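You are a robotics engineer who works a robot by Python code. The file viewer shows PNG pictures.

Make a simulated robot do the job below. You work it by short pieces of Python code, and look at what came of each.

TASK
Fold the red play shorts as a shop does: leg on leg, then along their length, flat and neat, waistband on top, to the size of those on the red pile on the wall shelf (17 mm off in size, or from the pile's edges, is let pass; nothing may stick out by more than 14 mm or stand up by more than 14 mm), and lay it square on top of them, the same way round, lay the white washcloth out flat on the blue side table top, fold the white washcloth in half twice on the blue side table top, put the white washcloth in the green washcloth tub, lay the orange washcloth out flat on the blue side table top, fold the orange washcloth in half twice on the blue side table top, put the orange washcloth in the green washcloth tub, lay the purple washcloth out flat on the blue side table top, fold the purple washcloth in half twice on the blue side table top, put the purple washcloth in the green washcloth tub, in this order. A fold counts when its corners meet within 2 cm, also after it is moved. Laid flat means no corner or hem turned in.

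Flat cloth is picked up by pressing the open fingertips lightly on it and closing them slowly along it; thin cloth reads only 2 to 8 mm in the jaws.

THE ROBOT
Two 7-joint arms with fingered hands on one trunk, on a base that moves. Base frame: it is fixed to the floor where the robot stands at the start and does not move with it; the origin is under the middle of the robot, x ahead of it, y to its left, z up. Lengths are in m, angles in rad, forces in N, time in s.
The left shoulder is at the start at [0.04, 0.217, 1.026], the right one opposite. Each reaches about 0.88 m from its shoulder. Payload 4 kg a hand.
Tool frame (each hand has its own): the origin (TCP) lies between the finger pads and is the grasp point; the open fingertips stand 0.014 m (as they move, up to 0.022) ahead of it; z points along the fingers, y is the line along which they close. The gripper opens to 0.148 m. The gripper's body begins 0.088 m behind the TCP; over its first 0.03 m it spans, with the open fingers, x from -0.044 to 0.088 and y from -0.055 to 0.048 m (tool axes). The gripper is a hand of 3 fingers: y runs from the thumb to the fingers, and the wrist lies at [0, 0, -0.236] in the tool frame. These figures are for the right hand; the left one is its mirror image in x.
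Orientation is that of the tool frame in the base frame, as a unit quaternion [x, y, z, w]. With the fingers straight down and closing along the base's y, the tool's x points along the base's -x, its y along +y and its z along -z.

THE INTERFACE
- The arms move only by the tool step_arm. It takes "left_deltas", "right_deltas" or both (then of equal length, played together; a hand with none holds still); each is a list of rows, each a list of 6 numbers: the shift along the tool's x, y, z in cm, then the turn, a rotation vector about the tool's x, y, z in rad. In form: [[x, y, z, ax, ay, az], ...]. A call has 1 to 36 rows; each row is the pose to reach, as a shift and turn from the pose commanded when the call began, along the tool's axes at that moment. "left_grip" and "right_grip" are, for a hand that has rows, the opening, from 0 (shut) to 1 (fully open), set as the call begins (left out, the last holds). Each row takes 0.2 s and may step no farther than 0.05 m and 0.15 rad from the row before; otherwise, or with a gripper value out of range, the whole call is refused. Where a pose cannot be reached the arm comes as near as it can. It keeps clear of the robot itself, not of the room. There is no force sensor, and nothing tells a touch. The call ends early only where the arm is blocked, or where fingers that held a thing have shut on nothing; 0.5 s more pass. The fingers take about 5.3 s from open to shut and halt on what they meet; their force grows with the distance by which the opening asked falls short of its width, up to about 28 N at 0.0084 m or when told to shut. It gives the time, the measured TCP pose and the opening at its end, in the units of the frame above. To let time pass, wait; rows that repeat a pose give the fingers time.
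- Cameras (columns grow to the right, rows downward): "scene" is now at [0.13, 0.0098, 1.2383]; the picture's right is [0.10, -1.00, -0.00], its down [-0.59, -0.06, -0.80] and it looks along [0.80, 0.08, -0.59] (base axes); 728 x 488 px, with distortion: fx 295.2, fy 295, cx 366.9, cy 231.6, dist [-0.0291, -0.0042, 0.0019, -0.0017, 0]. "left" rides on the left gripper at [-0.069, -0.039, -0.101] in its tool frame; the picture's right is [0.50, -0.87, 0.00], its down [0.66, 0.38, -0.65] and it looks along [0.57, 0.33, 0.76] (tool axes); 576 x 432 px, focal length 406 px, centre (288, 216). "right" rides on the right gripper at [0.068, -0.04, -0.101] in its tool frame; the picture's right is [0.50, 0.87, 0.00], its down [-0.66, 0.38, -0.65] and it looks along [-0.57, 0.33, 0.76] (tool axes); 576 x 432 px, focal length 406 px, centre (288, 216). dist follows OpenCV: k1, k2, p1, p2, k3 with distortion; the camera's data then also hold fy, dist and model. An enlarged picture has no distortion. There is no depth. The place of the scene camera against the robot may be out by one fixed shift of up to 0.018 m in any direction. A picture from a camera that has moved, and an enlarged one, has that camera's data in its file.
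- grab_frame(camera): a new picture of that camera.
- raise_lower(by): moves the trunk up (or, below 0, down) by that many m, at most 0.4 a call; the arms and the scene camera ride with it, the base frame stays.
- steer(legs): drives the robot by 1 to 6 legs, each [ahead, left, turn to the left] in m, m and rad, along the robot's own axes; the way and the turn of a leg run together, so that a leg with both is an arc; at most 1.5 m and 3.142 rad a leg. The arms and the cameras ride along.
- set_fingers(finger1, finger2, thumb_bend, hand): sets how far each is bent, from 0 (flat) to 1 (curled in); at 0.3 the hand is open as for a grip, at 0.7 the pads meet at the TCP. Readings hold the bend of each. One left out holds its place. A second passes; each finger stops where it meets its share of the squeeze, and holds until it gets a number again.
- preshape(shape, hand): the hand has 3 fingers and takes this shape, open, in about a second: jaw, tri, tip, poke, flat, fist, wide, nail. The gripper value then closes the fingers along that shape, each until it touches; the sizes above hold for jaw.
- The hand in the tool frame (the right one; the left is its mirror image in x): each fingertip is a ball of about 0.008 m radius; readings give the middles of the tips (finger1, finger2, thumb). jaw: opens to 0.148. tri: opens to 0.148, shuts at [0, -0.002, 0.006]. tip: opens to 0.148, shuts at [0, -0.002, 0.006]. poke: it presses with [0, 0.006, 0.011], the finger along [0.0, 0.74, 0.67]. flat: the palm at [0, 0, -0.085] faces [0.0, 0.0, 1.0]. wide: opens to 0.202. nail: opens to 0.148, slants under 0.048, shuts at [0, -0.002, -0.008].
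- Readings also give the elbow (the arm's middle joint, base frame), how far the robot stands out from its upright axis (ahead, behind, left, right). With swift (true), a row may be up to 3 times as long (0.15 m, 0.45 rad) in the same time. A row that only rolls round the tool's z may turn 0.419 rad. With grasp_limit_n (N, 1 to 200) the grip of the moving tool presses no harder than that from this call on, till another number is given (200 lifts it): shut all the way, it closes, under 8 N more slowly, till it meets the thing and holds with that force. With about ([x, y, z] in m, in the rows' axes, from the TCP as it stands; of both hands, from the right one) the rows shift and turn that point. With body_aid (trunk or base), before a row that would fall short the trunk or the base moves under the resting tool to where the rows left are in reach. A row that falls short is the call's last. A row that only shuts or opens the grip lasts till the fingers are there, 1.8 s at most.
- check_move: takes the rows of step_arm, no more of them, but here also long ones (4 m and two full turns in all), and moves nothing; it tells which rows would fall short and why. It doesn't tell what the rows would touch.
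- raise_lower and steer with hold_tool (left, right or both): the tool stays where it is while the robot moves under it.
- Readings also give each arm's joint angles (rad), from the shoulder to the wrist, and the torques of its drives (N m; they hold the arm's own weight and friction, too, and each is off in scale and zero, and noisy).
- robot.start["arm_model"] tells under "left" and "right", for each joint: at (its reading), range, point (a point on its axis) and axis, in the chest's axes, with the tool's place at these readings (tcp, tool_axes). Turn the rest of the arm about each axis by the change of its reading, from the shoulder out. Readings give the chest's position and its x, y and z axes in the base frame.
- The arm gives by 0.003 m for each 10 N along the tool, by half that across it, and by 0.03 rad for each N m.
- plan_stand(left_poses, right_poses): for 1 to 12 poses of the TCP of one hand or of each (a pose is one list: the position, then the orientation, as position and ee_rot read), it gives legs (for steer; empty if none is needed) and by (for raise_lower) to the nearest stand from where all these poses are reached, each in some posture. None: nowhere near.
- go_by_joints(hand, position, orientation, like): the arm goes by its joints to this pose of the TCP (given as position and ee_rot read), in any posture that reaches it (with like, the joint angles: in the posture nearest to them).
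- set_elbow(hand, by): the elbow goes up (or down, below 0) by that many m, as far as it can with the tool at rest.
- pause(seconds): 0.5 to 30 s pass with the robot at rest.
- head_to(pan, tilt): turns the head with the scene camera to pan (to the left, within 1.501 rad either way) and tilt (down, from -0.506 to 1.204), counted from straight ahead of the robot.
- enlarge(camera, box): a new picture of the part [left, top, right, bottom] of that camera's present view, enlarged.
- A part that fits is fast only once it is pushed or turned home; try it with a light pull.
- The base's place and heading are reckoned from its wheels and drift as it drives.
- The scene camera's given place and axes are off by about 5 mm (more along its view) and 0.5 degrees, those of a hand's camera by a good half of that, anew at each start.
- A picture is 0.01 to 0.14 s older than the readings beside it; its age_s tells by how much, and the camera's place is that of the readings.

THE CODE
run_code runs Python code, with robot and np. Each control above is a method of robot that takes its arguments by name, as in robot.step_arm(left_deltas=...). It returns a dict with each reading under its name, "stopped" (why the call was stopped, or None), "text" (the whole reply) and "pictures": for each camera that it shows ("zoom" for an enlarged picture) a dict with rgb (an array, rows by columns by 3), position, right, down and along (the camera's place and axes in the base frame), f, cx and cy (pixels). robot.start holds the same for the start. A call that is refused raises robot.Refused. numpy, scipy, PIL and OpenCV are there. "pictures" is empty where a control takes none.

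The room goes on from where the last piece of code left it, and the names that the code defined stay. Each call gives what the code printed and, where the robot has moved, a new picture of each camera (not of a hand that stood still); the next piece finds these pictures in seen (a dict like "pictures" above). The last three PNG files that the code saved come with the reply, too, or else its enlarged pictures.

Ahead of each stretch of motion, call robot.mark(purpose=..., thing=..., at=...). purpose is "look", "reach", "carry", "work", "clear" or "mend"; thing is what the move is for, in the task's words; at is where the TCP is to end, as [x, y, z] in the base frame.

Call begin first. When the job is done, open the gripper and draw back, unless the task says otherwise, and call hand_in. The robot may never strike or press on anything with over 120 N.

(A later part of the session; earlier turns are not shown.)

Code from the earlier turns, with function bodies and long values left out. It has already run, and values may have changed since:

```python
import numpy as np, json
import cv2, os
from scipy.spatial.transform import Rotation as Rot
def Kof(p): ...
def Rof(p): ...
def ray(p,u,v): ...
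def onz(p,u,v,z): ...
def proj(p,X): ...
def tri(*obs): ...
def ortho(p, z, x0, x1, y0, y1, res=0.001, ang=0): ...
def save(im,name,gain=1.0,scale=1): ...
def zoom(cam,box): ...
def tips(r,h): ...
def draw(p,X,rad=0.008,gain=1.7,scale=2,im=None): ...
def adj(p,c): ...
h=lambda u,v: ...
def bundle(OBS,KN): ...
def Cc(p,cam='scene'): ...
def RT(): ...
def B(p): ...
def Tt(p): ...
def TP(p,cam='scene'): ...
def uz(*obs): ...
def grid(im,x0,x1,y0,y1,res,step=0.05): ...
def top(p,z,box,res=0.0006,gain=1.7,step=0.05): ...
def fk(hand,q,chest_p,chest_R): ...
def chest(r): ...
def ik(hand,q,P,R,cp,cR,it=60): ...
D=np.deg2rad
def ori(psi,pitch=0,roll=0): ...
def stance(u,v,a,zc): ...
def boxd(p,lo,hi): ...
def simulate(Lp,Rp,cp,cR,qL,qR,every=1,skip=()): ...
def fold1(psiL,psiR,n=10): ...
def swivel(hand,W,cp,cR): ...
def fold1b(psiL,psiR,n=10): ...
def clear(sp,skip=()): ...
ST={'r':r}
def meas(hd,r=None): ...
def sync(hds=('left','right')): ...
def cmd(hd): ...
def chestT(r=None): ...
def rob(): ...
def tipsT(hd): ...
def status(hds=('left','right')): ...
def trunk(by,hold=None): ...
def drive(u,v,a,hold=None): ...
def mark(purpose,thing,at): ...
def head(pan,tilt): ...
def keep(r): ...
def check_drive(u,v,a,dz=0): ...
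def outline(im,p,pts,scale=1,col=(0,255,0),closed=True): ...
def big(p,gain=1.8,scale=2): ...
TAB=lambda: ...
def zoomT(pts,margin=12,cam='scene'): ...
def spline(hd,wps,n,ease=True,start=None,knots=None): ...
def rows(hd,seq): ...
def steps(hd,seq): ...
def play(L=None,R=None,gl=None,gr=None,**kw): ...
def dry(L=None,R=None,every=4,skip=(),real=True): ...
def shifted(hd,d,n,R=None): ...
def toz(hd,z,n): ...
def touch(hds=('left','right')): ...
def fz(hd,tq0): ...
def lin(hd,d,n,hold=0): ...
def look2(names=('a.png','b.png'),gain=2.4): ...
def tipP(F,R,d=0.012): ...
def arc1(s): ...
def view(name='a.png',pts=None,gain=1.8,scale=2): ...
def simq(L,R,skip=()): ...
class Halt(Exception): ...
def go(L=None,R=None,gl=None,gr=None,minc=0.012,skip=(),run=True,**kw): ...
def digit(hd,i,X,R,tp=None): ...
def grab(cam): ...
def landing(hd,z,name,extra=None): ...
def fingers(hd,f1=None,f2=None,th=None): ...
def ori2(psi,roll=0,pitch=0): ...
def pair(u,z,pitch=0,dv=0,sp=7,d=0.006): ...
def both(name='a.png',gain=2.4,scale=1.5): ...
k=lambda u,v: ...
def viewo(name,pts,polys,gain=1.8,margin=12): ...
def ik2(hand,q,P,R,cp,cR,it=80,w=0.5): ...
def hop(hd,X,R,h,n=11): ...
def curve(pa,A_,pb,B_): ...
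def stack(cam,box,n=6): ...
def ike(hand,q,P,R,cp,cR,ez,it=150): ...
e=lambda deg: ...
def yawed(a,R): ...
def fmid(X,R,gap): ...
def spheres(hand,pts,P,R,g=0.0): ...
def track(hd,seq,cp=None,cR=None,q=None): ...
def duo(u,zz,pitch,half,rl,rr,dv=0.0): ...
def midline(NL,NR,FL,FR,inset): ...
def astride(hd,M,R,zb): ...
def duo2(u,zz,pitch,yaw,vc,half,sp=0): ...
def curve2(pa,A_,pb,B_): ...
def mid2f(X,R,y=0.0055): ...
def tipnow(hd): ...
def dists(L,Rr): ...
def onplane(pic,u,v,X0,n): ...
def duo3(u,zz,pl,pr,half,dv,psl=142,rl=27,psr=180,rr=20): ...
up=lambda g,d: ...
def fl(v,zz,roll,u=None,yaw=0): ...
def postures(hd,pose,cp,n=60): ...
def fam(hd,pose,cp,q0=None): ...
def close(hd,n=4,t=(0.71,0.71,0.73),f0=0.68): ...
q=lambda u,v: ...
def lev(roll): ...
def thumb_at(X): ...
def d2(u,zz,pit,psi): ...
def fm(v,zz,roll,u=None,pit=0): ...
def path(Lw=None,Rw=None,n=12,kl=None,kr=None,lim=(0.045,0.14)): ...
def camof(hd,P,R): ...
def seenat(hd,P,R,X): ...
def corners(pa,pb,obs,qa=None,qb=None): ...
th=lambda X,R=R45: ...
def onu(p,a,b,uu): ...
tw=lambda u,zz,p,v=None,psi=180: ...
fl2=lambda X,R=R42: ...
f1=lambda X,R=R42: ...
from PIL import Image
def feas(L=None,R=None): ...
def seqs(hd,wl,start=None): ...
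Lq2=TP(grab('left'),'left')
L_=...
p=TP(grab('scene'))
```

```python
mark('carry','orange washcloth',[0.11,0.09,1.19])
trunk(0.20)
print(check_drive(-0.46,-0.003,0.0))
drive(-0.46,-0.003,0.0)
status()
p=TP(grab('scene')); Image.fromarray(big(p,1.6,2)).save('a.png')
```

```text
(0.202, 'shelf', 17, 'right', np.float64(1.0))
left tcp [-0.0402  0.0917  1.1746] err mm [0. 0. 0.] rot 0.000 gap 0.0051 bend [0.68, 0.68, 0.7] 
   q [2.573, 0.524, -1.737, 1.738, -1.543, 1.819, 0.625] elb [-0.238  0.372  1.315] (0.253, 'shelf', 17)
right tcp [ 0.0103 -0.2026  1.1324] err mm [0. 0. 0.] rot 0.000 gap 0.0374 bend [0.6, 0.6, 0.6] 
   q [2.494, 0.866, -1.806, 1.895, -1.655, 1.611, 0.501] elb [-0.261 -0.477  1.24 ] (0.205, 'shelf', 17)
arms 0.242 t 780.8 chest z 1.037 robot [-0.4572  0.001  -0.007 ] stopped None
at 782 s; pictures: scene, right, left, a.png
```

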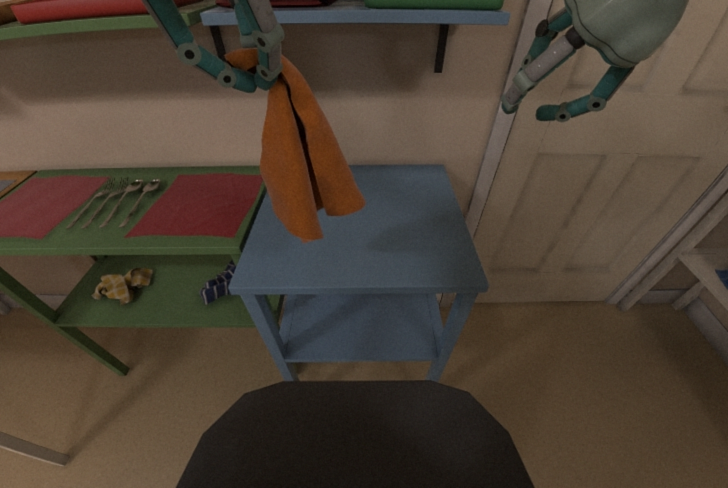

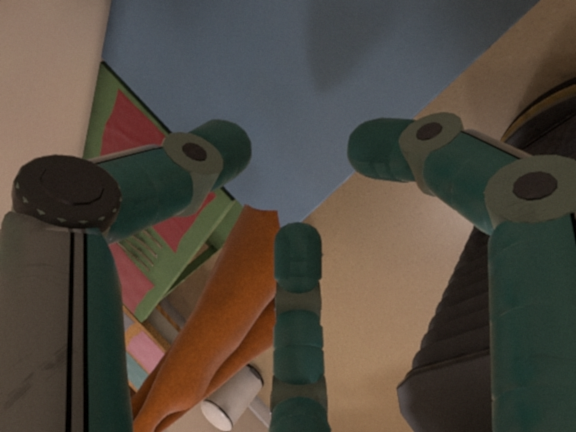

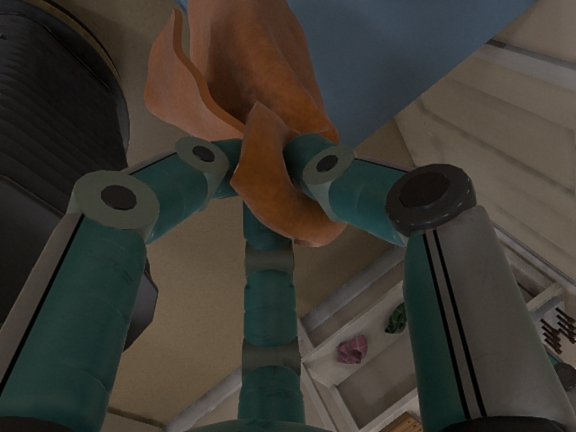

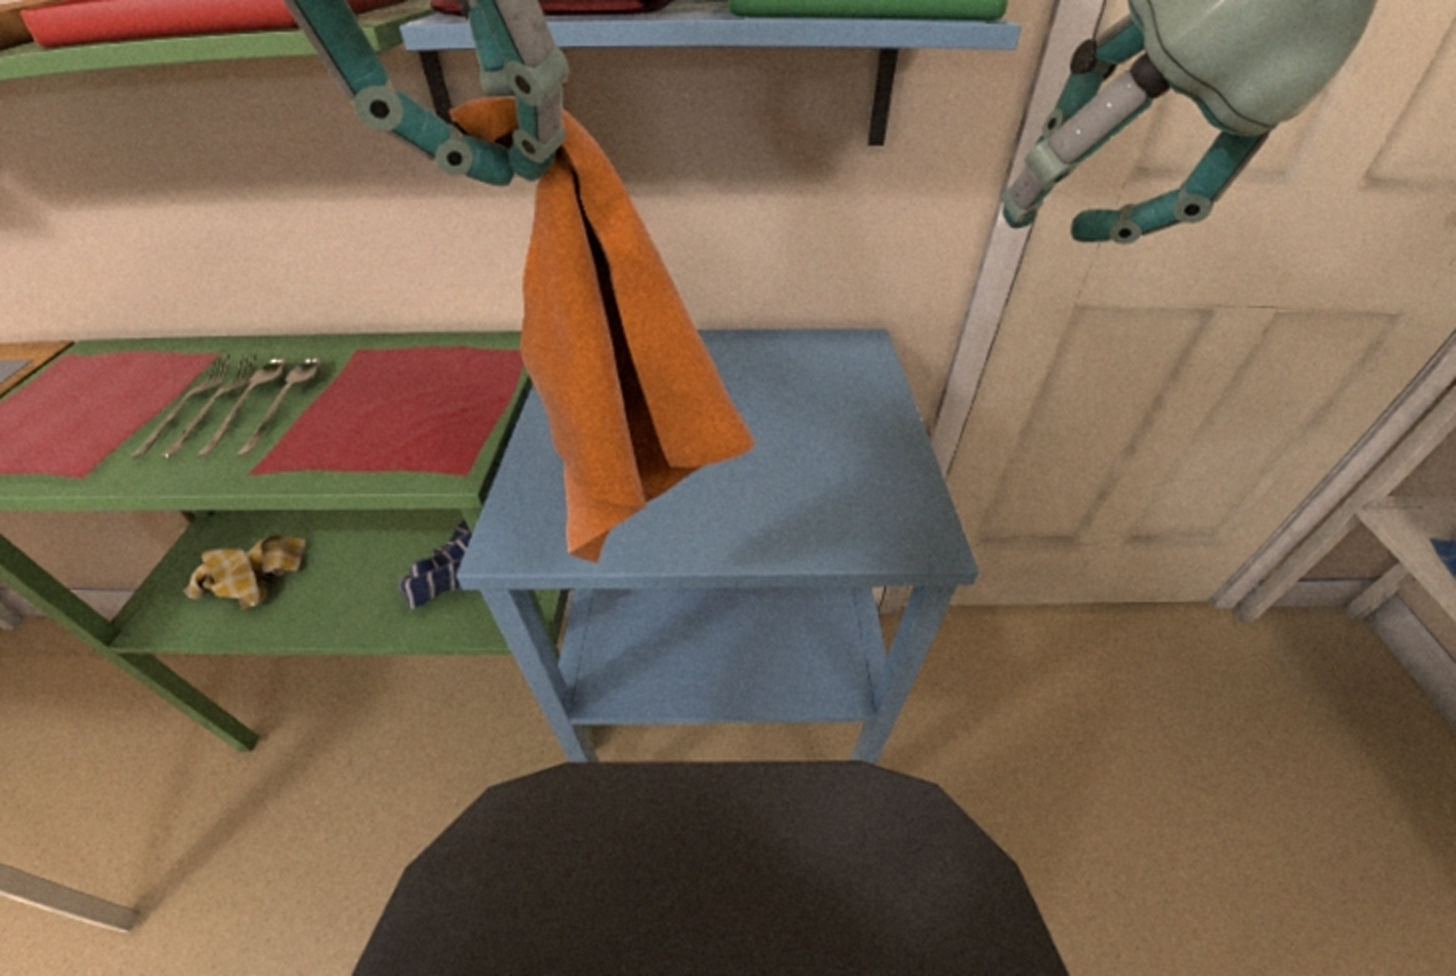

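```python
pz=stack('scene',[215,20,400,300],3); Image.fromarray(big(pz,1.7,2)).save('a.png')
both('b.png',2.2)
Lq=TP(grab('left'),'left'); Rq=TP(grab('right'),'right')
print(pz['rgb'].shape)
p=TP(grab('scene')); print(proj(p,TAB())*2)
```

```text
(485, 728, 3)
[[458.1283 572.99  ]
 [556.1285 329.5238]
 [887.9211 328.1454]
 [979.0067 569.2775]]
at 788 s; pictures: a.png, b.png
```

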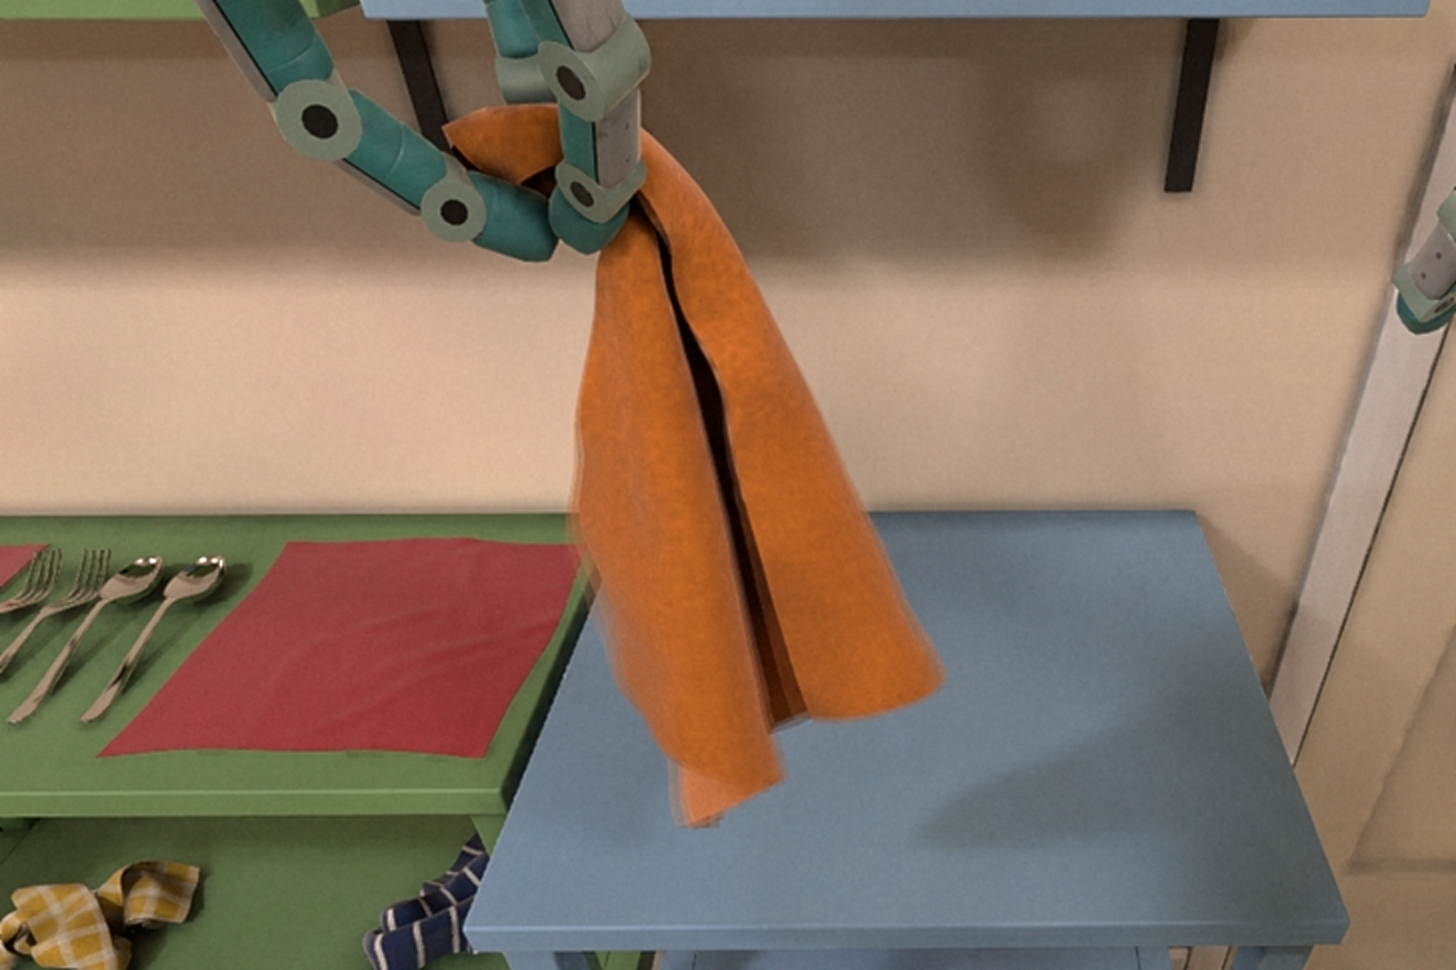

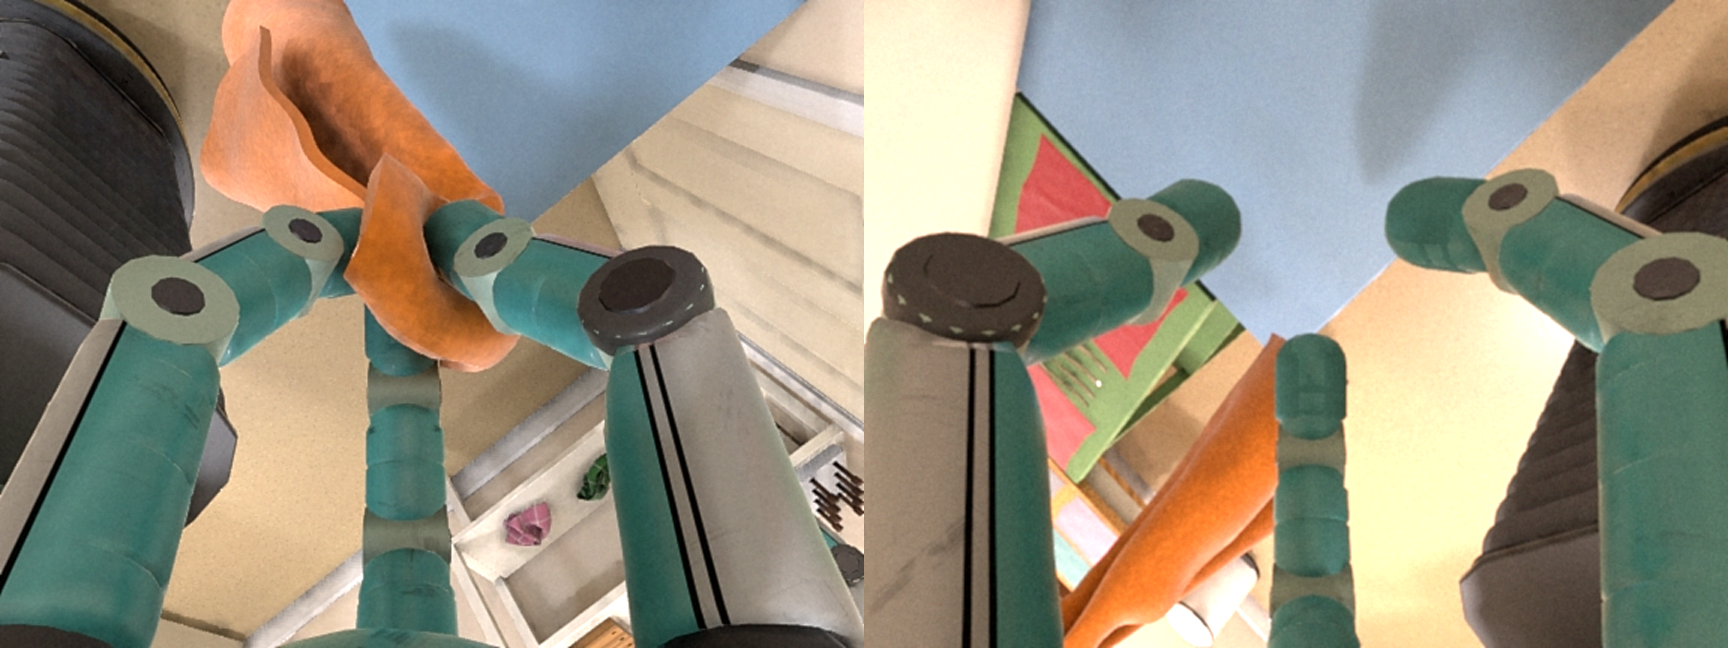

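```python
for a in (70,100,130):
    RH=yawed(a,ori(180,0)); RH=Rot.from_rotvec([D(-10),0,0]).as_matrix()@Rot.from_rotvec([0,-D(12),0]).as_matrix()@RH
    for H in (20,50):
        RR=yawed(H,ori(90,66))
        L_,R_=path([tipP([0.13,0.07,1.19],RH,0.006)],[tipP(np.array([0.10,0.02,0.97])-0.11*e(H),RR,0.006)],16)
        print(a,H,len(L_),feas(L_,R_),simq(L_,R_))
        print(track('left',L_) if H==20 else '')
```

```text
70 20 16 ['right hand would fall short: row 12, 13, 14, 15, 16 (row 12: joint 4 at its end (1 is at the shoulder); short by 0.018 m and 0.105 rad; the last pose '] ((0.083, 'shelf', 17, 'left', 15), (0.192, 17, 16, 7), np.float64(0.104))
(np.float64(0.0002), (0.41, 1), (0.083, 'shelf', 17), array([ 2.32,  0.02, -2.06,  0.47, -1.56,  2.23,  0.91]), array([-0.14,  0.19,  1.28]))
70 50 16 ok ((0.083, 'shelf', 17, 'left', 15), (0.214, 17, 16, 7), np.float64(0.0002))

100 20 16 ['right hand would fall short: row 12, 13, 14, 15, 16 (row 12: joint 4 at its end (1 is at the shoulder); short by 0.018 m and 0.105 rad; the last pose '] ((0.083, 'shelf', 17, 'left', 15), (0.192, 17, 16, 7), np.float64(0.104))
(np.float64(0.0002), (0.41, 1), (0.083, 'shelf', 17), array([ 2.32,  0.01, -2.06,  0.46, -1.55,  2.23,  1.44]), array([-0.14,  0.19,  1.28]))
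100 50 16 ok ((0.083, 'shelf', 17, 'left', 15), (0.214, 17, 16, 7), np.float64(0.0002))

130 20 19 ['right hand would fall short: row 14, 15, 16, 17, 18, 19 (row 14: joint 4 at its end (1 is at the shoulder); short by 0.014 m and 0.07 rad; the last po'] ((0.083, 'shelf', 17, 'left', 18), (0.192, 17, 16, 9), np.float64(0.104))
(np.float64(0.0001), (0.41, 1), (0.083, 'shelf', 17), array([ 2.32,  0.01, -2.06,  0.46, -1.55,  2.23,  1.96]), array([-0.14,  0.19,  1.28]))
130 50 19 ok ((0.083, 'shelf', 17, 'left', 18), (0.214, 17, 16, 8), np.float64(0.0001))
at 788 s; pictures: scene
```

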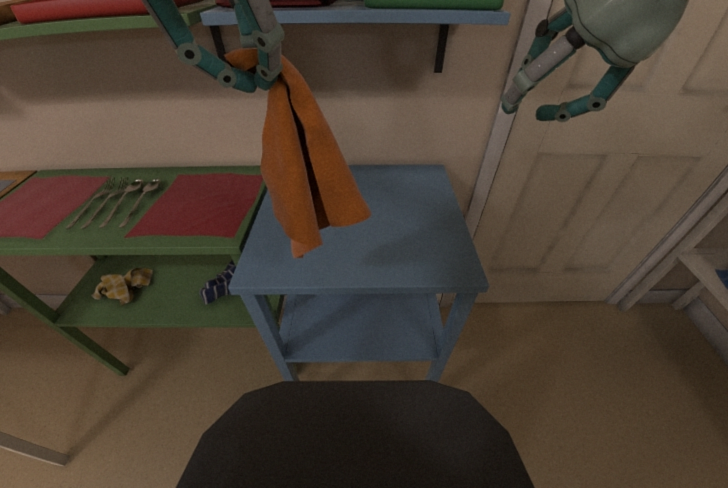

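```python
RH=ori2(205,0,4)
RR=yawed(55,ori(90,62))
L_,R_=path([tipP([0.10,0.08,1.18],RH,0.006)],[tipP(np.array([0.10,0.02,0.965])-0.15*e(55),RR,0.006)],15)
print(feas(L_,R_),simq(L_,R_), track('left',L_)); print(seenat('right',*R_[-1],np.array([0.09,0.03,0.97])))
go(L_,R_,gr=0.06)
status()
```

```text
ok ((0.109, 'shelf', 17, 'left', 14), (0.231, 17, 16, 5), np.float64(0.0012)) (np.float64(0.0023), (0.11, 6), (0.109, 'shelf', 17), array([ 2.29, -0.13, -2.25,  0.24, -1.89,  2.75, -0.41]), array([-0.14,  0.14,  1.25]))
(array([-0.026, -0.23 ,  0.955]), array([252., 159.]))
plan: rows 15 room (0.109, 'shelf', 17, 'left', 14) arms (0.231, 17, 16, 5) ik 0.0012
left tcp [0.1027 0.0791 1.1868] err mm [ 3.1 -0.9  0.8] rot 0.002 gap 0.0051 bend [0.67, 0.68, 0.7] 
   q [2.306, -0.134, -2.337, 0.243, -1.805, 2.752, -0.415] elb [-0.139  0.144  1.263] (0.106, 'shelf', 17)
right tcp [ 0.0123 -0.1071  0.9667] err mm [ 1.4  0.1 -1.1] rot 0.002 gap 0.0605 bend [0.54, 0.54, 0.54] 
   q [1.784, 1.096, -1.663, 2.342, -2.084, 0.651, 1.95] elb [-0.231 -0.53   1.075] (0.153, 'top', 18)
arms 0.267 t 792.5 chest z 1.0364 robot [-0.4572  0.001  -0.007 ] stopped None
at 793 s; pictures: scene, right, left
```

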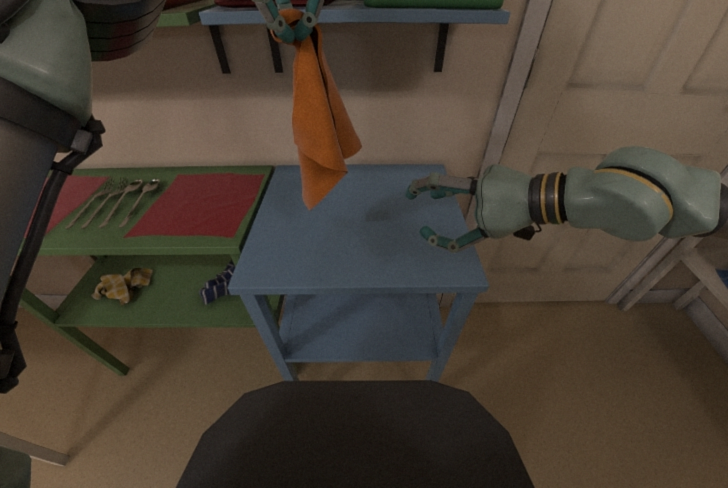

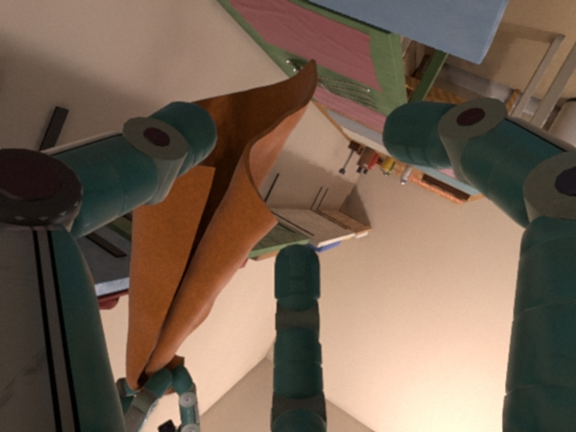

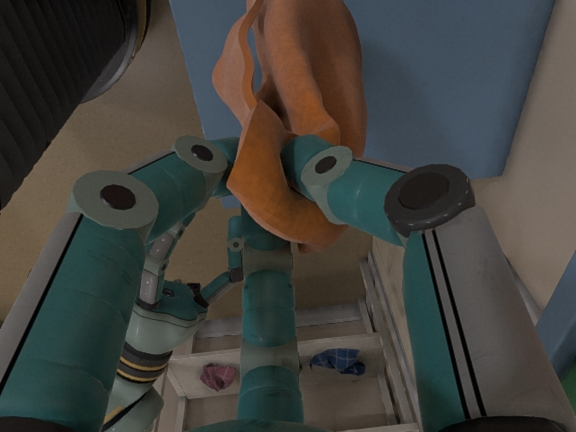

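```python
import time
time.sleep(2.4)
for i in range(3):
    p0=TP(grab('scene')); time.sleep(2)
pz=stack('scene',[255,10,405,220],1); Image.fromarray(big(pz,1.7,2)).save('a.png')
Rq=TP(grab('right'),'right'); Image.fromarray(big(Rq,2.2,2)).save('b.png')
Lq=TP(grab('left'),'left'); Image.fromarray(big(Lq,2.2,2)).save('c.png')
```

```text
at 795 s; pictures: a.png, b.png, c.png
```

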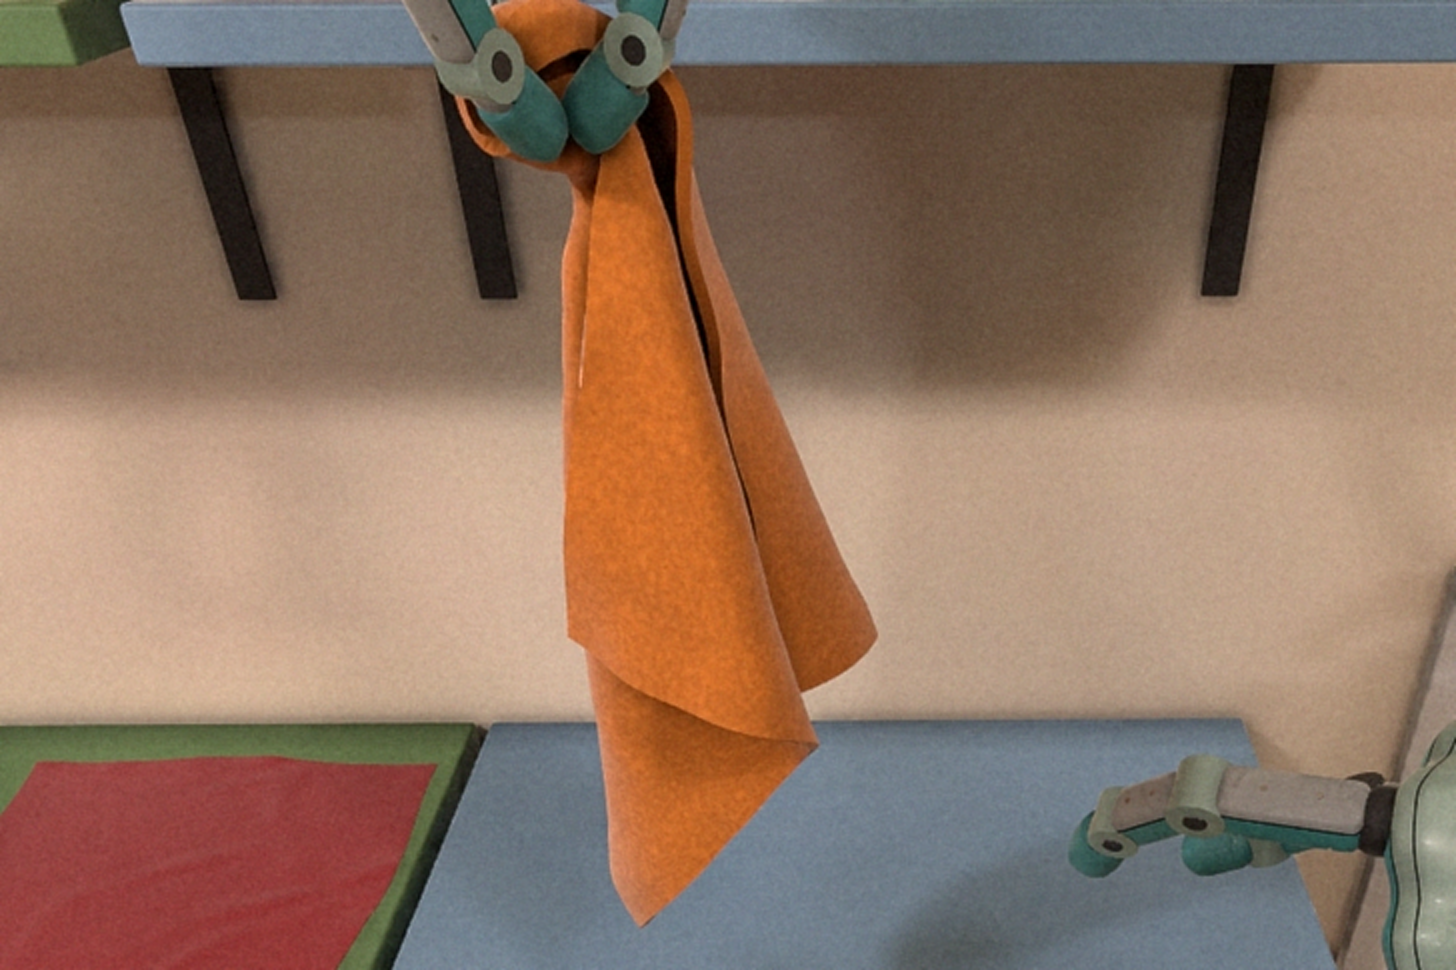

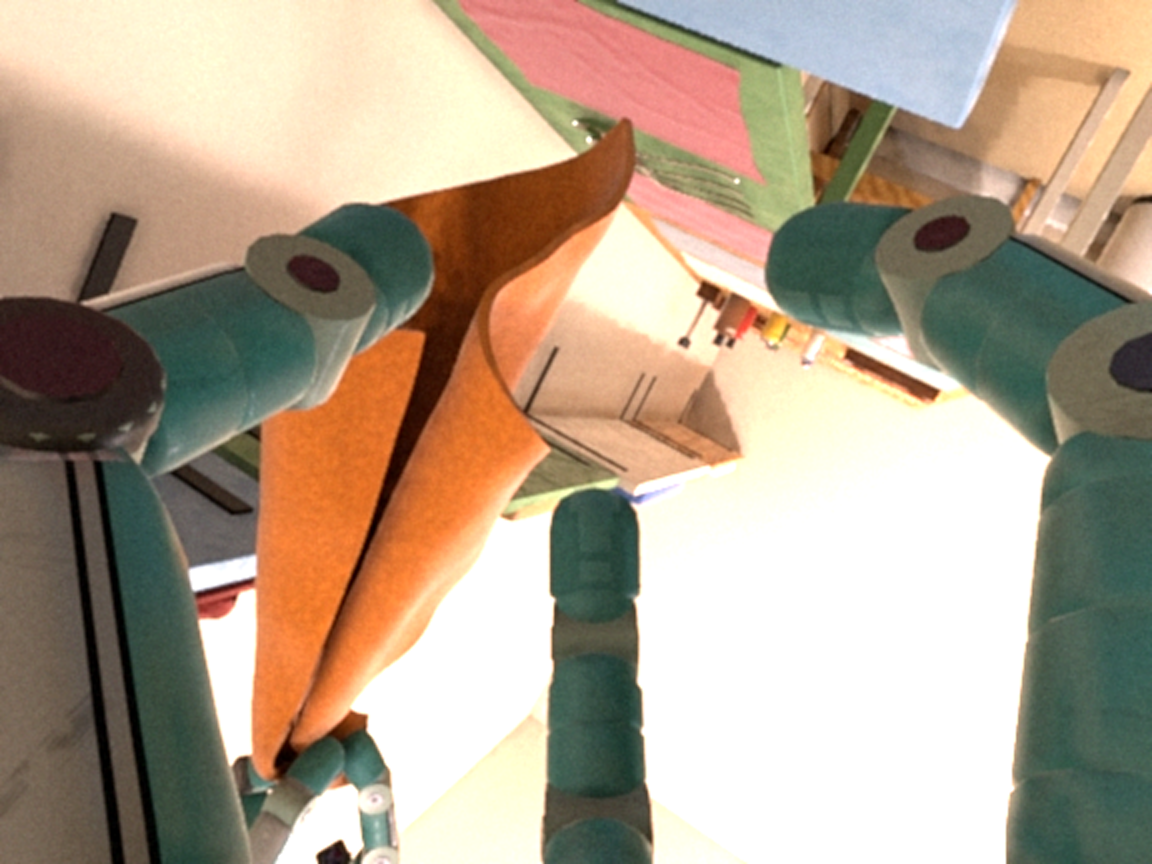

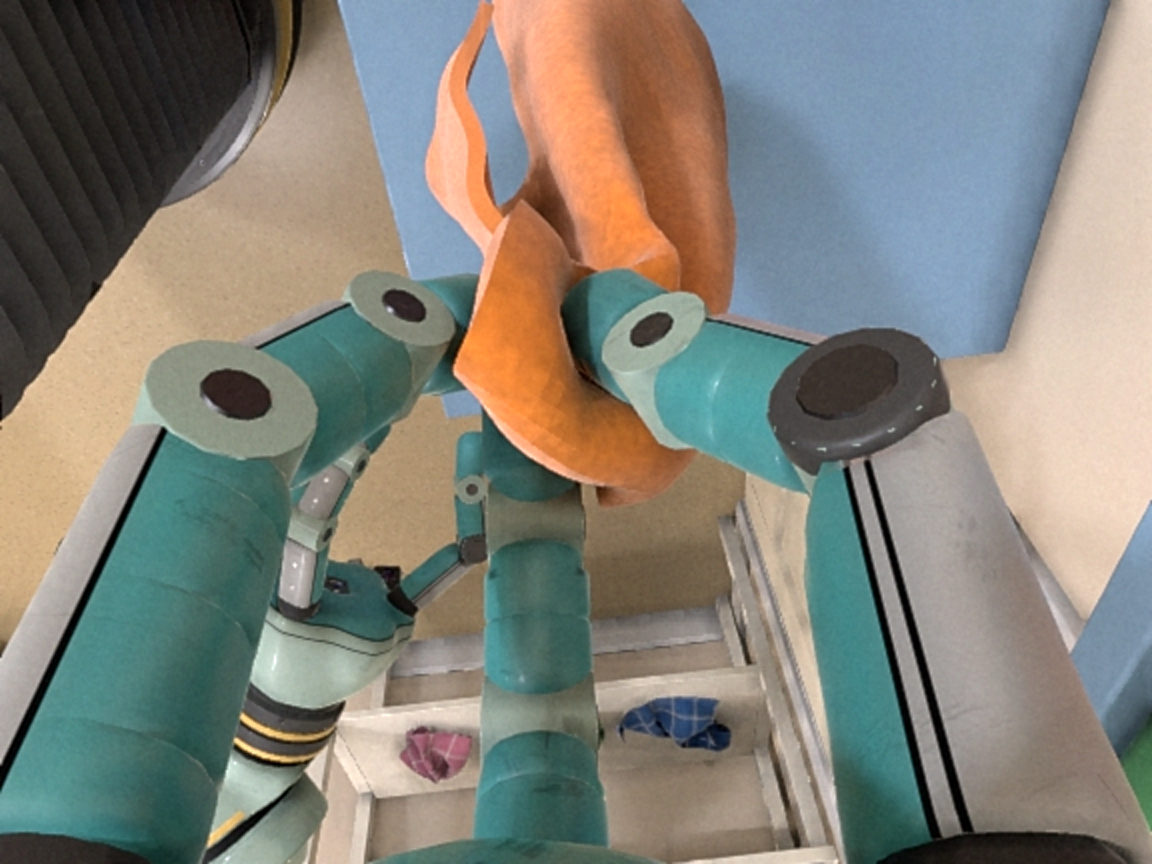

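```python
Pn=tipnow('left'); print('pinch',Pn)
for nm,a,b in (('leftc',(570,635),(548,447)),('diag',(640,925),(625,120)),('fold',(815,743),(487,300))):
    X=tri((pz,*h(*a)),(Rq,*h(*b))); print(nm,X,np.linalg.norm(X[0]-Pn))
hem=curve2(pz,[h(692,170),h(695,260),h(718,370),h(728,440),h(748,510)],Rq,[h(280,760),h(297,715),h(330,632),h(385,490),h(405,420),h(422,333)])
o,d=ray(Rq,*h(422,333))
for t in np.arange(0.24,0.34,0.01):
    X=o+t*d; print(np.round(X,3),'%.3f'%np.linalg.norm(X-Pn),np.round(proj(pz,X)[0]*2),np.round(proj(Lq,X)[0]*2))
bot=curve2(pz,[h(805,690),h(840,675),h(868,652),h(877,635)],Rq,[h(422,333),h(390,330),h(340,350),h(290,370),h(260,380)])
```

```text
pinch [0.1  0.08 1.18]
leftc (array([0.0823, 0.0998, 1.0237]), [0.0068, 0.0068]) 0.15854238748129387
diag (array([0.1103, 0.0968, 0.8801]), [0.0006, 0.0006]) 0.30051485087118773
fold (array([0.0978, 0.017 , 0.9729]), [0.0047, 0.0047]) 0.2164926209197376
[345.8  84.8] (array([0.1041, 0.0429, 1.1634]), [0.0, 0.0])
[347.2 129.8] (array([0.1067, 0.0447, 1.1398]), [0.0001, 0.0001])
[358.8 184.8] (array([0.1067, 0.0408, 1.1087]), [0.0, 0.0])
[363.8 219.8] (array([0.1074, 0.0395, 1.0871]), [0.0003, 0.0003])
[373.8 254.8] (array([0.1069, 0.0349, 1.0638]), [0.0, 0.0])
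[ 0.09  -0.022  0.984] 0.221 [914. 740.] [524. 290.]
[ 0.095 -0.013  0.985] 0.216 [891. 730.] [532. 273.]
[ 0.1   -0.005  0.986] 0.211 [867. 721.] [541. 254.]
[0.104 0.004 0.987] 0.207 [845. 712.] [550. 235.]
[0.109 0.013 0.989] 0.203 [822. 703.] [560. 215.]
[0.114 0.021 0.99 ] 0.199 [799. 694.] [569. 195.]
[0.119 0.03  0.991] 0.196 [777. 685.] [580. 173.]
[0.123 0.039 0.992] 0.194 [755. 676.] [591. 151.]
[0.128 0.048 0.993] 0.191 [733. 667.] [602. 127.]
[0.133 0.056 0.995] 0.190 [711. 658.] [614. 103.]
[0.138 0.065 0.996] 0.189 [690. 650.] [626.  77.]
[402.2 344.8] (array([0.1155, 0.0194, 0.9906]), [0.0, 0.0])
[419.8 337.2] (array([0.1195, 0.006 , 0.9948]), [0.0001, 0.0001])
[433.8 325.8] (array([ 0.1225, -0.0048,  1.0026]), [0.0001, 0.0001])
[438.2 317.2] (array([ 0.1261, -0.0084,  1.0078]), [0.0, 0.0])
at 795 s; pictures: none, as the robot has not moved
```

```python
def drape_poses(psl,psr,half=0.10,dv=0.0):
    W=[(0.15,1.065,30),(0.235,1.04,60),(0.345,1.03,72),(0.305,1.008,65),(0.25,0.978,56),(0.183,0.921,44),(0.124,0.855,32),(0.082,0.799,22),(0.06,0.826,12)]
    return [tipP([u,dv+half,z_],ori2(psl,-10,p),0.006) for u,z_,p in W],[tipP([u,dv-half,z_],ori2(psr,10,p),0.006) for u,z_,p in W]
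cp,cR=chestT()
def qs(hd,S,q=None,cp=None):
    q=np.array(ST['r'][hd+'_joint angles'] if q is None else q); c0,cR=chestT(); cp=c0 if cp is None else cp; out=[]
    for P,Rm in S:
        q,er,pts=ik(hd,q,np.array(P),Rm,cp,cR); out.append(np.r_[q,er])
    return np.array(out)
for sg,name in((-1,'neg'),(1,'pos')):
  for uu,pit,rl in ((0.03,10,-10),(0.06,15,-15)):
    ps=[205+sg*x for x in (60,120)]+[5 if sg<0 else 365]
    W=[tipP([0.10+(uu-0.10)*(i+1)/3,0.08,1.175],ori2(p_,rl*(i+1)/3,4+(pit-4)*(i+1)/3),0.006) for i,p_ in enumerate(ps)]
    S=spline('left',W,30); Ld,_=drape_poses(0,180); S2=spline('left',Ld,40,start=S[-1])
    Q=qs('left',S+S2); print(name,uu,'\n',np.round(Q[[9,19,29,36,42,48,54,60,66,69]],2))
```

```text
neg 0.03 
 [[ 2.39  0.14 -1.98  0.84 -1.63  2.27 -0.84  0.  ]
 [ 2.42  0.28 -1.86  1.11 -1.58  2.12 -1.83  0.  ]
 [ 2.42  0.36 -1.79  1.25 -1.56  2.05 -2.83  0.  ]
 [ 2.22  0.48 -1.77  1.49 -1.76  1.6  -2.62  0.  ]
 [ 2.08  0.54 -1.81  1.7  -2.24  1.22 -2.23  0.  ]
 [ 1.85  0.43 -1.8   1.36 -2.63  0.88 -2.06  0.  ]
 [ 1.9   0.52 -1.85  1.64 -2.52  1.07 -2.06  0.  ]
 [ 1.89  0.58 -1.89  1.87 -2.35  1.2  -2.05  0.  ]
 [ 1.78  0.59 -1.92  1.94 -2.19  1.23 -2.06  0.  ]
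 [ 1.84  0.58 -1.88  1.87 -1.92  1.32 -2.24  0.  ]]
neg 0.06 
 [[ 2.38  0.15 -1.95  0.84 -1.62  2.22 -0.81  0.  ]
 [ 2.39  0.31 -1.82  1.11 -1.58  2.02 -1.79  0.  ]
 [ 2.37  0.4  -1.74  1.25 -1.56  1.91 -2.79  0.  ]
 [ 2.19  0.49 -1.77  1.51 -1.79  1.53 -2.6   0.  ]
 [ 2.06  0.54 -1.83  1.71 -2.32  1.18 -2.17  0.  ]
 [ 1.83  0.42 -1.8   1.33 -2.66  0.85 -2.04  0.  ]
 [ 1.91  0.52 -1.86  1.66 -2.51  1.07 -2.05  0.  ]
 [ 1.9   0.58 -1.89  1.88 -2.34  1.2  -2.04  0.  ]
 [ 1.78  0.59 -1.92  1.94 -2.18  1.23 -2.06  0.  ]
 [ 1.85  0.58 -1.89  1.87 -1.92  1.31 -2.24  0.  ]]
pos 0.03 
 [[ 2.37  0.11 -1.95  0.77 -1.72  2.35  1.1   0.  ]
 [ 2.36  0.24 -1.78  1.01 -1.73  2.26  2.33  0.  ]
 [ 2.06  0.31 -1.07  1.25 -2.65  2.83  2.97  0.03]
 [ 1.7   0.35 -0.86  1.5  -2.83  2.59  2.97  0.05]
 [ 1.41  0.39 -0.75  1.74 -2.83  2.09  2.97  0.13]
 [ 1.23  0.23 -0.6   1.43 -2.83  1.41  2.97  0.13]
 [ 1.19  0.35 -0.68  1.71 -2.83  1.78  2.97  0.15]
 [ 1.11  0.43 -0.73  1.92 -2.83  2.15  2.97  0.16]
 [ 0.97  0.45 -0.75  1.98 -2.83  2.35  2.97  0.15]
 [ 1.09  0.43 -0.77  1.89 -2.83  2.55  2.97  0.12]]
pos 0.06 
 [[ 2.35  0.12 -1.93  0.76 -1.71  2.31  1.12  0.  ]
 [ 2.34  0.27 -1.75  1.01 -1.71  2.16  2.36  0.  ]
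 [ 1.96  0.3  -0.9   1.25 -2.8   2.83  2.97  0.01]
 [ 1.66  0.36 -0.83  1.51 -2.83  2.53  2.97  0.06]
 [ 1.37  0.39 -0.73  1.76 -2.83  2.03  2.97  0.14]
 [ 1.22  0.22 -0.58  1.4  -2.83  1.36  2.97  0.13]
 [ 1.19  0.36 -0.69  1.73 -2.83  1.81  2.97  0.16]
 [ 1.11  0.43 -0.73  1.93 -2.83  2.16  2.97  0.16]
 [ 0.97  0.45 -0.75  1.98 -2.83  2.35  2.97  0.15]
 [ 1.09  0.43 -0.77  1.89 -2.83  2.55  2.97  0.12]]
at 795 s; pictures: none, as the robot has not moved
```

```python
pz=stack('scene',[255,10,455,260],3); Rq=TP(grab('right'),'right'); Lq=TP(grab('left'),'left')
im=big(pz,1.7,2)
for X in list(tipsT('left'))+list(tipsT('right')):
    uv=proj(pz,X)[0]*2+0.5; cv2.circle(im,(int(uv[0]),int(uv[1])),4,(255,255,0),1)
o,d=ray(Rq,*h(548,447))
for t in np.arange(0.28,0.40,0.01):
    uv=proj(pz,o+t*d)[0]*2+0.5; cv2.circle(im,(int(uv[0]),int(uv[1])),2,(0,255,0),-1)
Image.fromarray(im).save('a.png')
im=big(Rq,1.8,2)
for X in list(tipsT('left')):
    uv=proj(Rq,X)[0]*2+0.5; cv2.circle(im,(int(uv[0]),int(uv[1])),4,(255,255,0),1)
Image.fromarray(im).save('b.png')
print(ST['r']['time'])
```

```text
792.5
at 795 s; pictures: a.png, b.png
```

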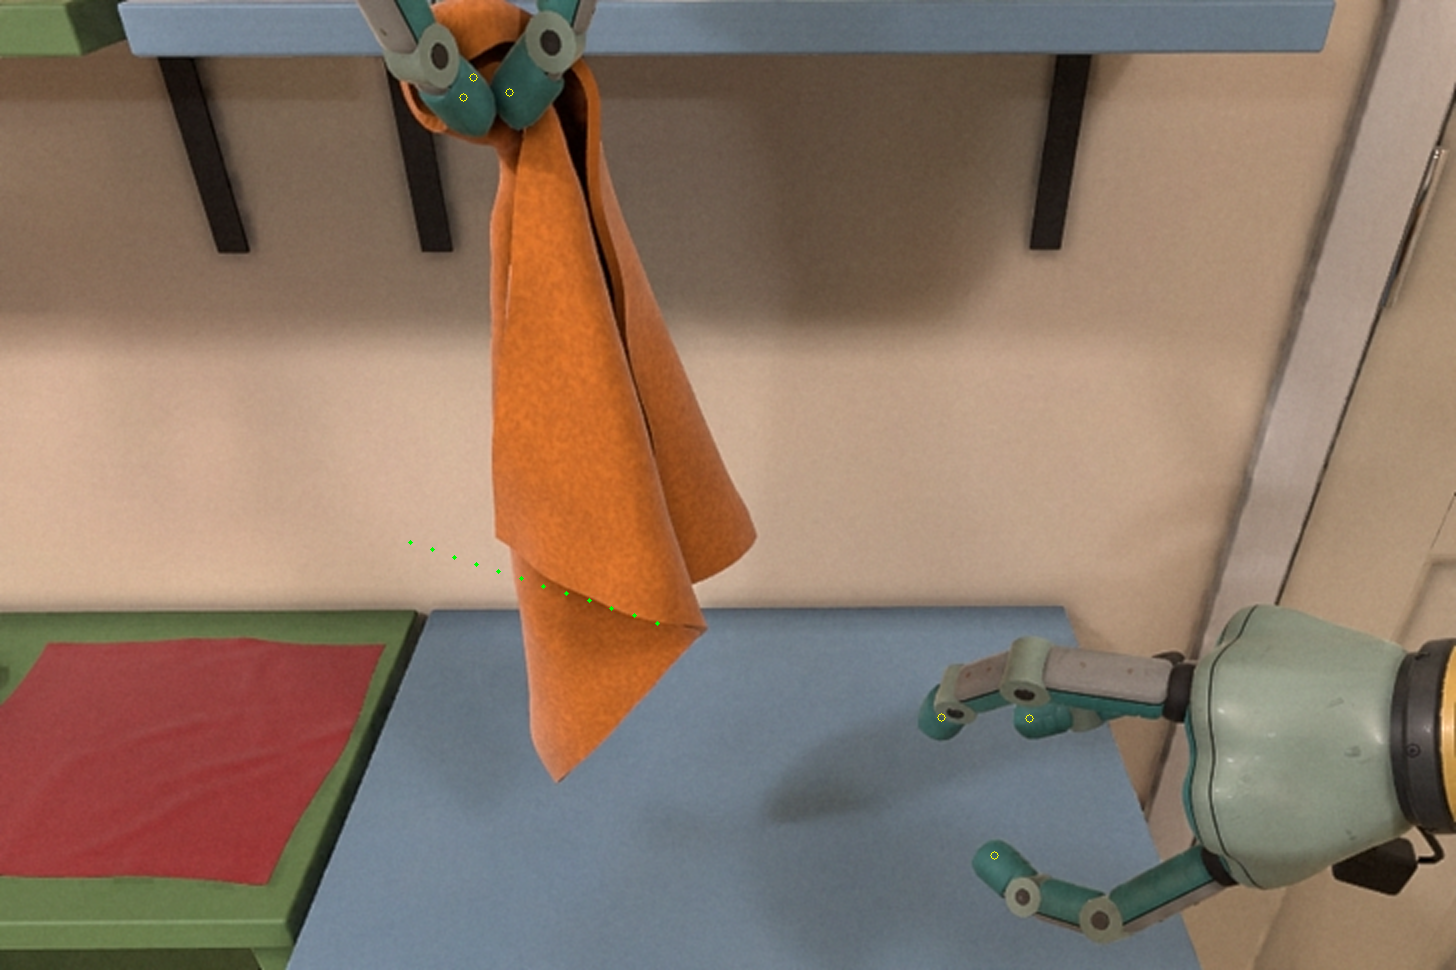

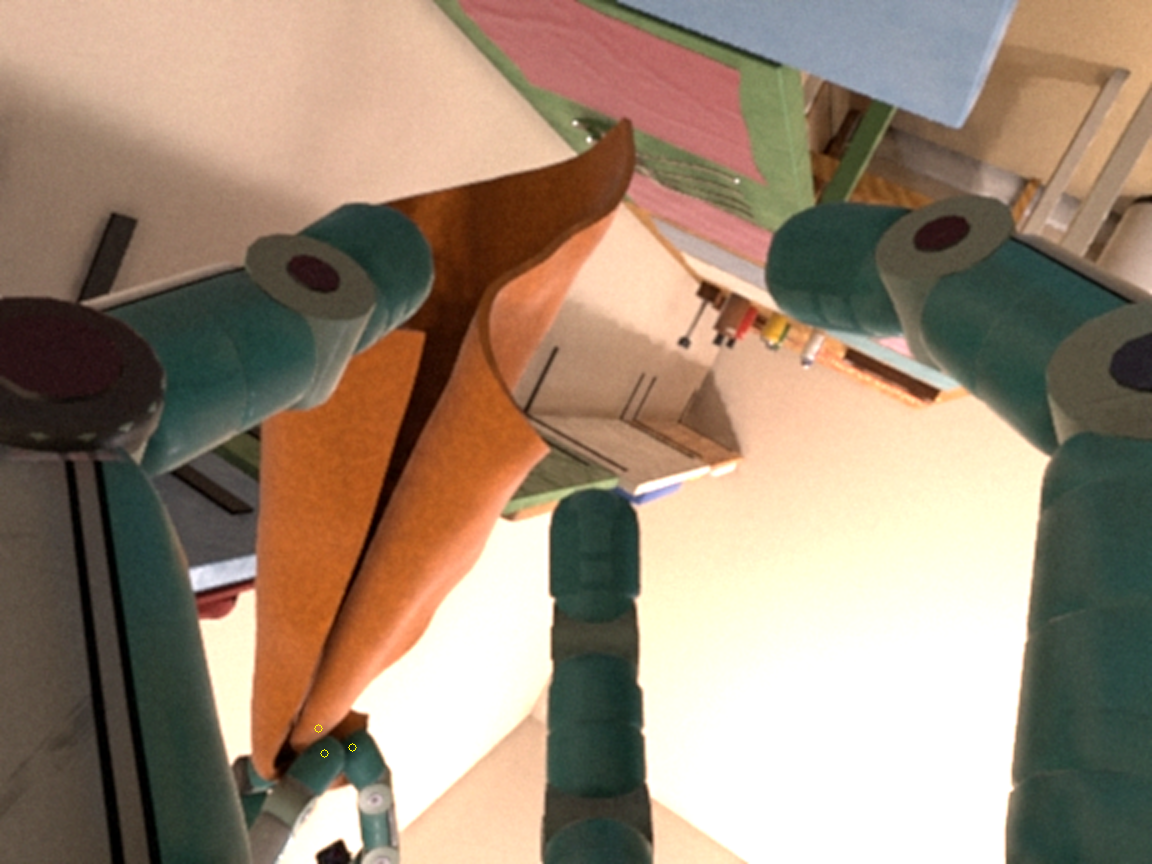

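```python
X=tri((pz,*h(497,538)),(Lq,*h(490,2))); print('corner',X,np.linalg.norm(X[0]-Pn))
c=curve2(pz,[h(522,160),h(512,260),h(505,330),h(495,420),h(495,490),h(497,538)],Lq,[h(500,215),h(485,190),h(482,140),h(466,90),h(476,50),h(492,2)])
print('bottom hem'); c=curve2(pz,[h(520,556),h(560,585),h(610,607),h(660,622),h(700,628)],Rq,[h(548,447),h(520,410),h(490,370),h(483,320),h(497,285)])
print('bottom hem L'); c=curve2(pz,[h(510,548),h(520,556),h(540,572),h(560,585),h(610,607)],Lq,[h(485,2),h(450,60),h(438,110),h(427,165),h(440,205),h(470,235)])
print('body edge'); c=curve2(pz,[h(497,200),h(490,260),h(493,350),h(512,555),h(528,660)],Lq,[h(535,170),h(525,130),h(510,80),h(495,30),h(495,0)])
```

```text
corner (array([0.0949, 0.1   , 1.0236]), [0.0003, 0.0003]) 0.1577572079981847
[260.8  79.8] (array([0.0998, 0.0805, 1.1542]), [0.012, 0.012])
[255.8 129.8] (array([0.0959, 0.0791, 1.1286]), [0.0022, 0.0022])
[252.2 164.8] (array([0.0918, 0.0825, 1.1074]), [0.0, 0.0])
[247.2 209.8] (array([0.0882, 0.0909, 1.0759]), [0.0, 0.0])
[247.2 244.8] (array([0.0923, 0.0968, 1.0458]), [0.0001, 0.0001])
[248.2 268.8] (array([0.0954, 0.1   , 1.0234]), [0.0004, 0.0004])
bottom hem
[259.8 277.8] (array([0.1184, 0.0982, 1.0012]), [0.0012, 0.0012])
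[279.8 292.2] (array([0.085 , 0.0748, 1.0069]), [0.0, 0.0])
[304.8 303.2] (array([0.0647, 0.0515, 1.0082]), [0.0, 0.0])
[329.8 310.8] (array([0.0611, 0.0311, 1.0032]), [0.0, 0.0])
[349.8 313.8] (array([0.0722, 0.0156, 0.9934]), [0.0, 0.0])
bottom hem L
[254.8 273.8] (array([0.0884, 0.094 , 1.0223]), [0.0, 0.0])
[259.8 277.8] (array([0.0849, 0.0896, 1.0205]), [0.0, 0.0])
[269.8 285.8] (array([0.0787, 0.0811, 1.0165]), [0.0001, 0.0001])
[279.8 292.2] (array([0.0749, 0.0727, 1.0126]), [0.0, 0.0])
[304.8 303.2] (array([0.0659, 0.0516, 1.0075]), [0.0, 0.0])
body edge
[248.2  99.8] (array([0.1063, 0.0884, 1.1429]), [0.0076, 0.0076])
[244.8 129.8] (array([0.1044, 0.0881, 1.1267]), [0.0015, 0.0015])
[246.2 174.8] (array([0.1017, 0.0905, 1.097 ]), [0.0, 0.0])
[255.8 277.2] (array([0.0958, 0.0955, 1.0152]), [0.0, 0.0])
[263.8 329.8] (array([0.0929, 0.0918, 0.9662]), [0.0042, 0.0042])
at 795 s; pictures: none, as the robot has not moved
```

```python
W=[tipP([0.075,0.078,1.183],ori2(145,-4,5),0.006),tipP([0.05,0.074,1.187],ori2(80,-8,6),0.006),tipP([0.04,0.07,1.19],ori2(14,-12,7),0.006)]
RR=yawed(80,ori(90,105))
L_,R_=path(W,[mid2f([0.025,-0.06,0.99],RR)],26)
print(len(L_),feas(L_,R_),simq(L_,R_)); print(np.round(qs('left',L_)[-1],2),np.round(qs('right',R_)[-1],2))
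print(seenat('right',*R_[-1],np.array([0.04,0.05,1.03])),seenat('left',*L_[-1],np.array([0.04,0.05,1.03])))
for pit in (105,120,135):
    R2_=R_+spline('right',[mid2f([0.05,0.075,1.04],yawed(80,ori(90,pit)))],8,start=R_[-1]); L2_=L_+[L_[-1]]*8
    print(pit,feas(L2_,R2_),simq(L2_,R2_),np.round(qs('right',R2_)[-1],2))
```

```text
26 ['left hand would fall short: row 24, 25, 26 (row 24: joint 6, 7 at its end (1 is at the shoulder); short by 0.001 m and 0.227 rad; another posture of t'] ((0.088, 'top', 18, 'right', 24), (0.224, 17, 17, 25), np.float64(0.0002))
[ 2.41  0.28 -1.82  1.06 -1.54  2.14 -2.81  0.  ] [ 0.72  0.76 -0.68  1.9  -0.75  0.7   0.07  0.  ]
(array([ 0.055, -0.152,  0.896]), array([295.,  84.])) (array([0.003, 0.018, 1.307]), array([322.,  49.]))
105 ['left hand would fall short: row 24, 25, 26, 27, 28, 29, 30, 31, 32, 33, 34 (row 24: joint 6, 7 at its end (1 is at the shoulder); short by 0.001 m and'] ((0.088, 'top', 18, 'right', 24), (0.128, 17, 17, 33), np.float64(0.0002)) [ 1.04  0.52 -0.99  1.84 -0.85  0.35  0.38  0.  ]
120 ['left hand would fall short: row 24, 25, 26, 27, 28, 29, 30, 31, 32, 33, 34 (row 24: joint 6, 7 at its end (1 is at the shoulder); short by 0.001 m and'] ((0.049, 'top', 8, 'right', 33), (0.132, 17, 17, 33), np.float64(0.0002)) [ 0.77  0.31 -0.72  1.75 -0.77  0.52 -0.    0.  ]
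135 ['left hand would fall short: row 24, 25, 26, 27, 28, 29, 30, 31, 32, 33, 34 (row 24: joint 6, 7 at its end (1 is at the shoulder); short by 0.001 m and'] ((0.017, 'top', 9, 'right', 33), (0.136, 17, 17, 33), np.float64(0.0002)) [ 0.62  0.09 -0.54  1.62 -0.7   0.75 -0.35  0.  ]
at 795 s; pictures: scene
```

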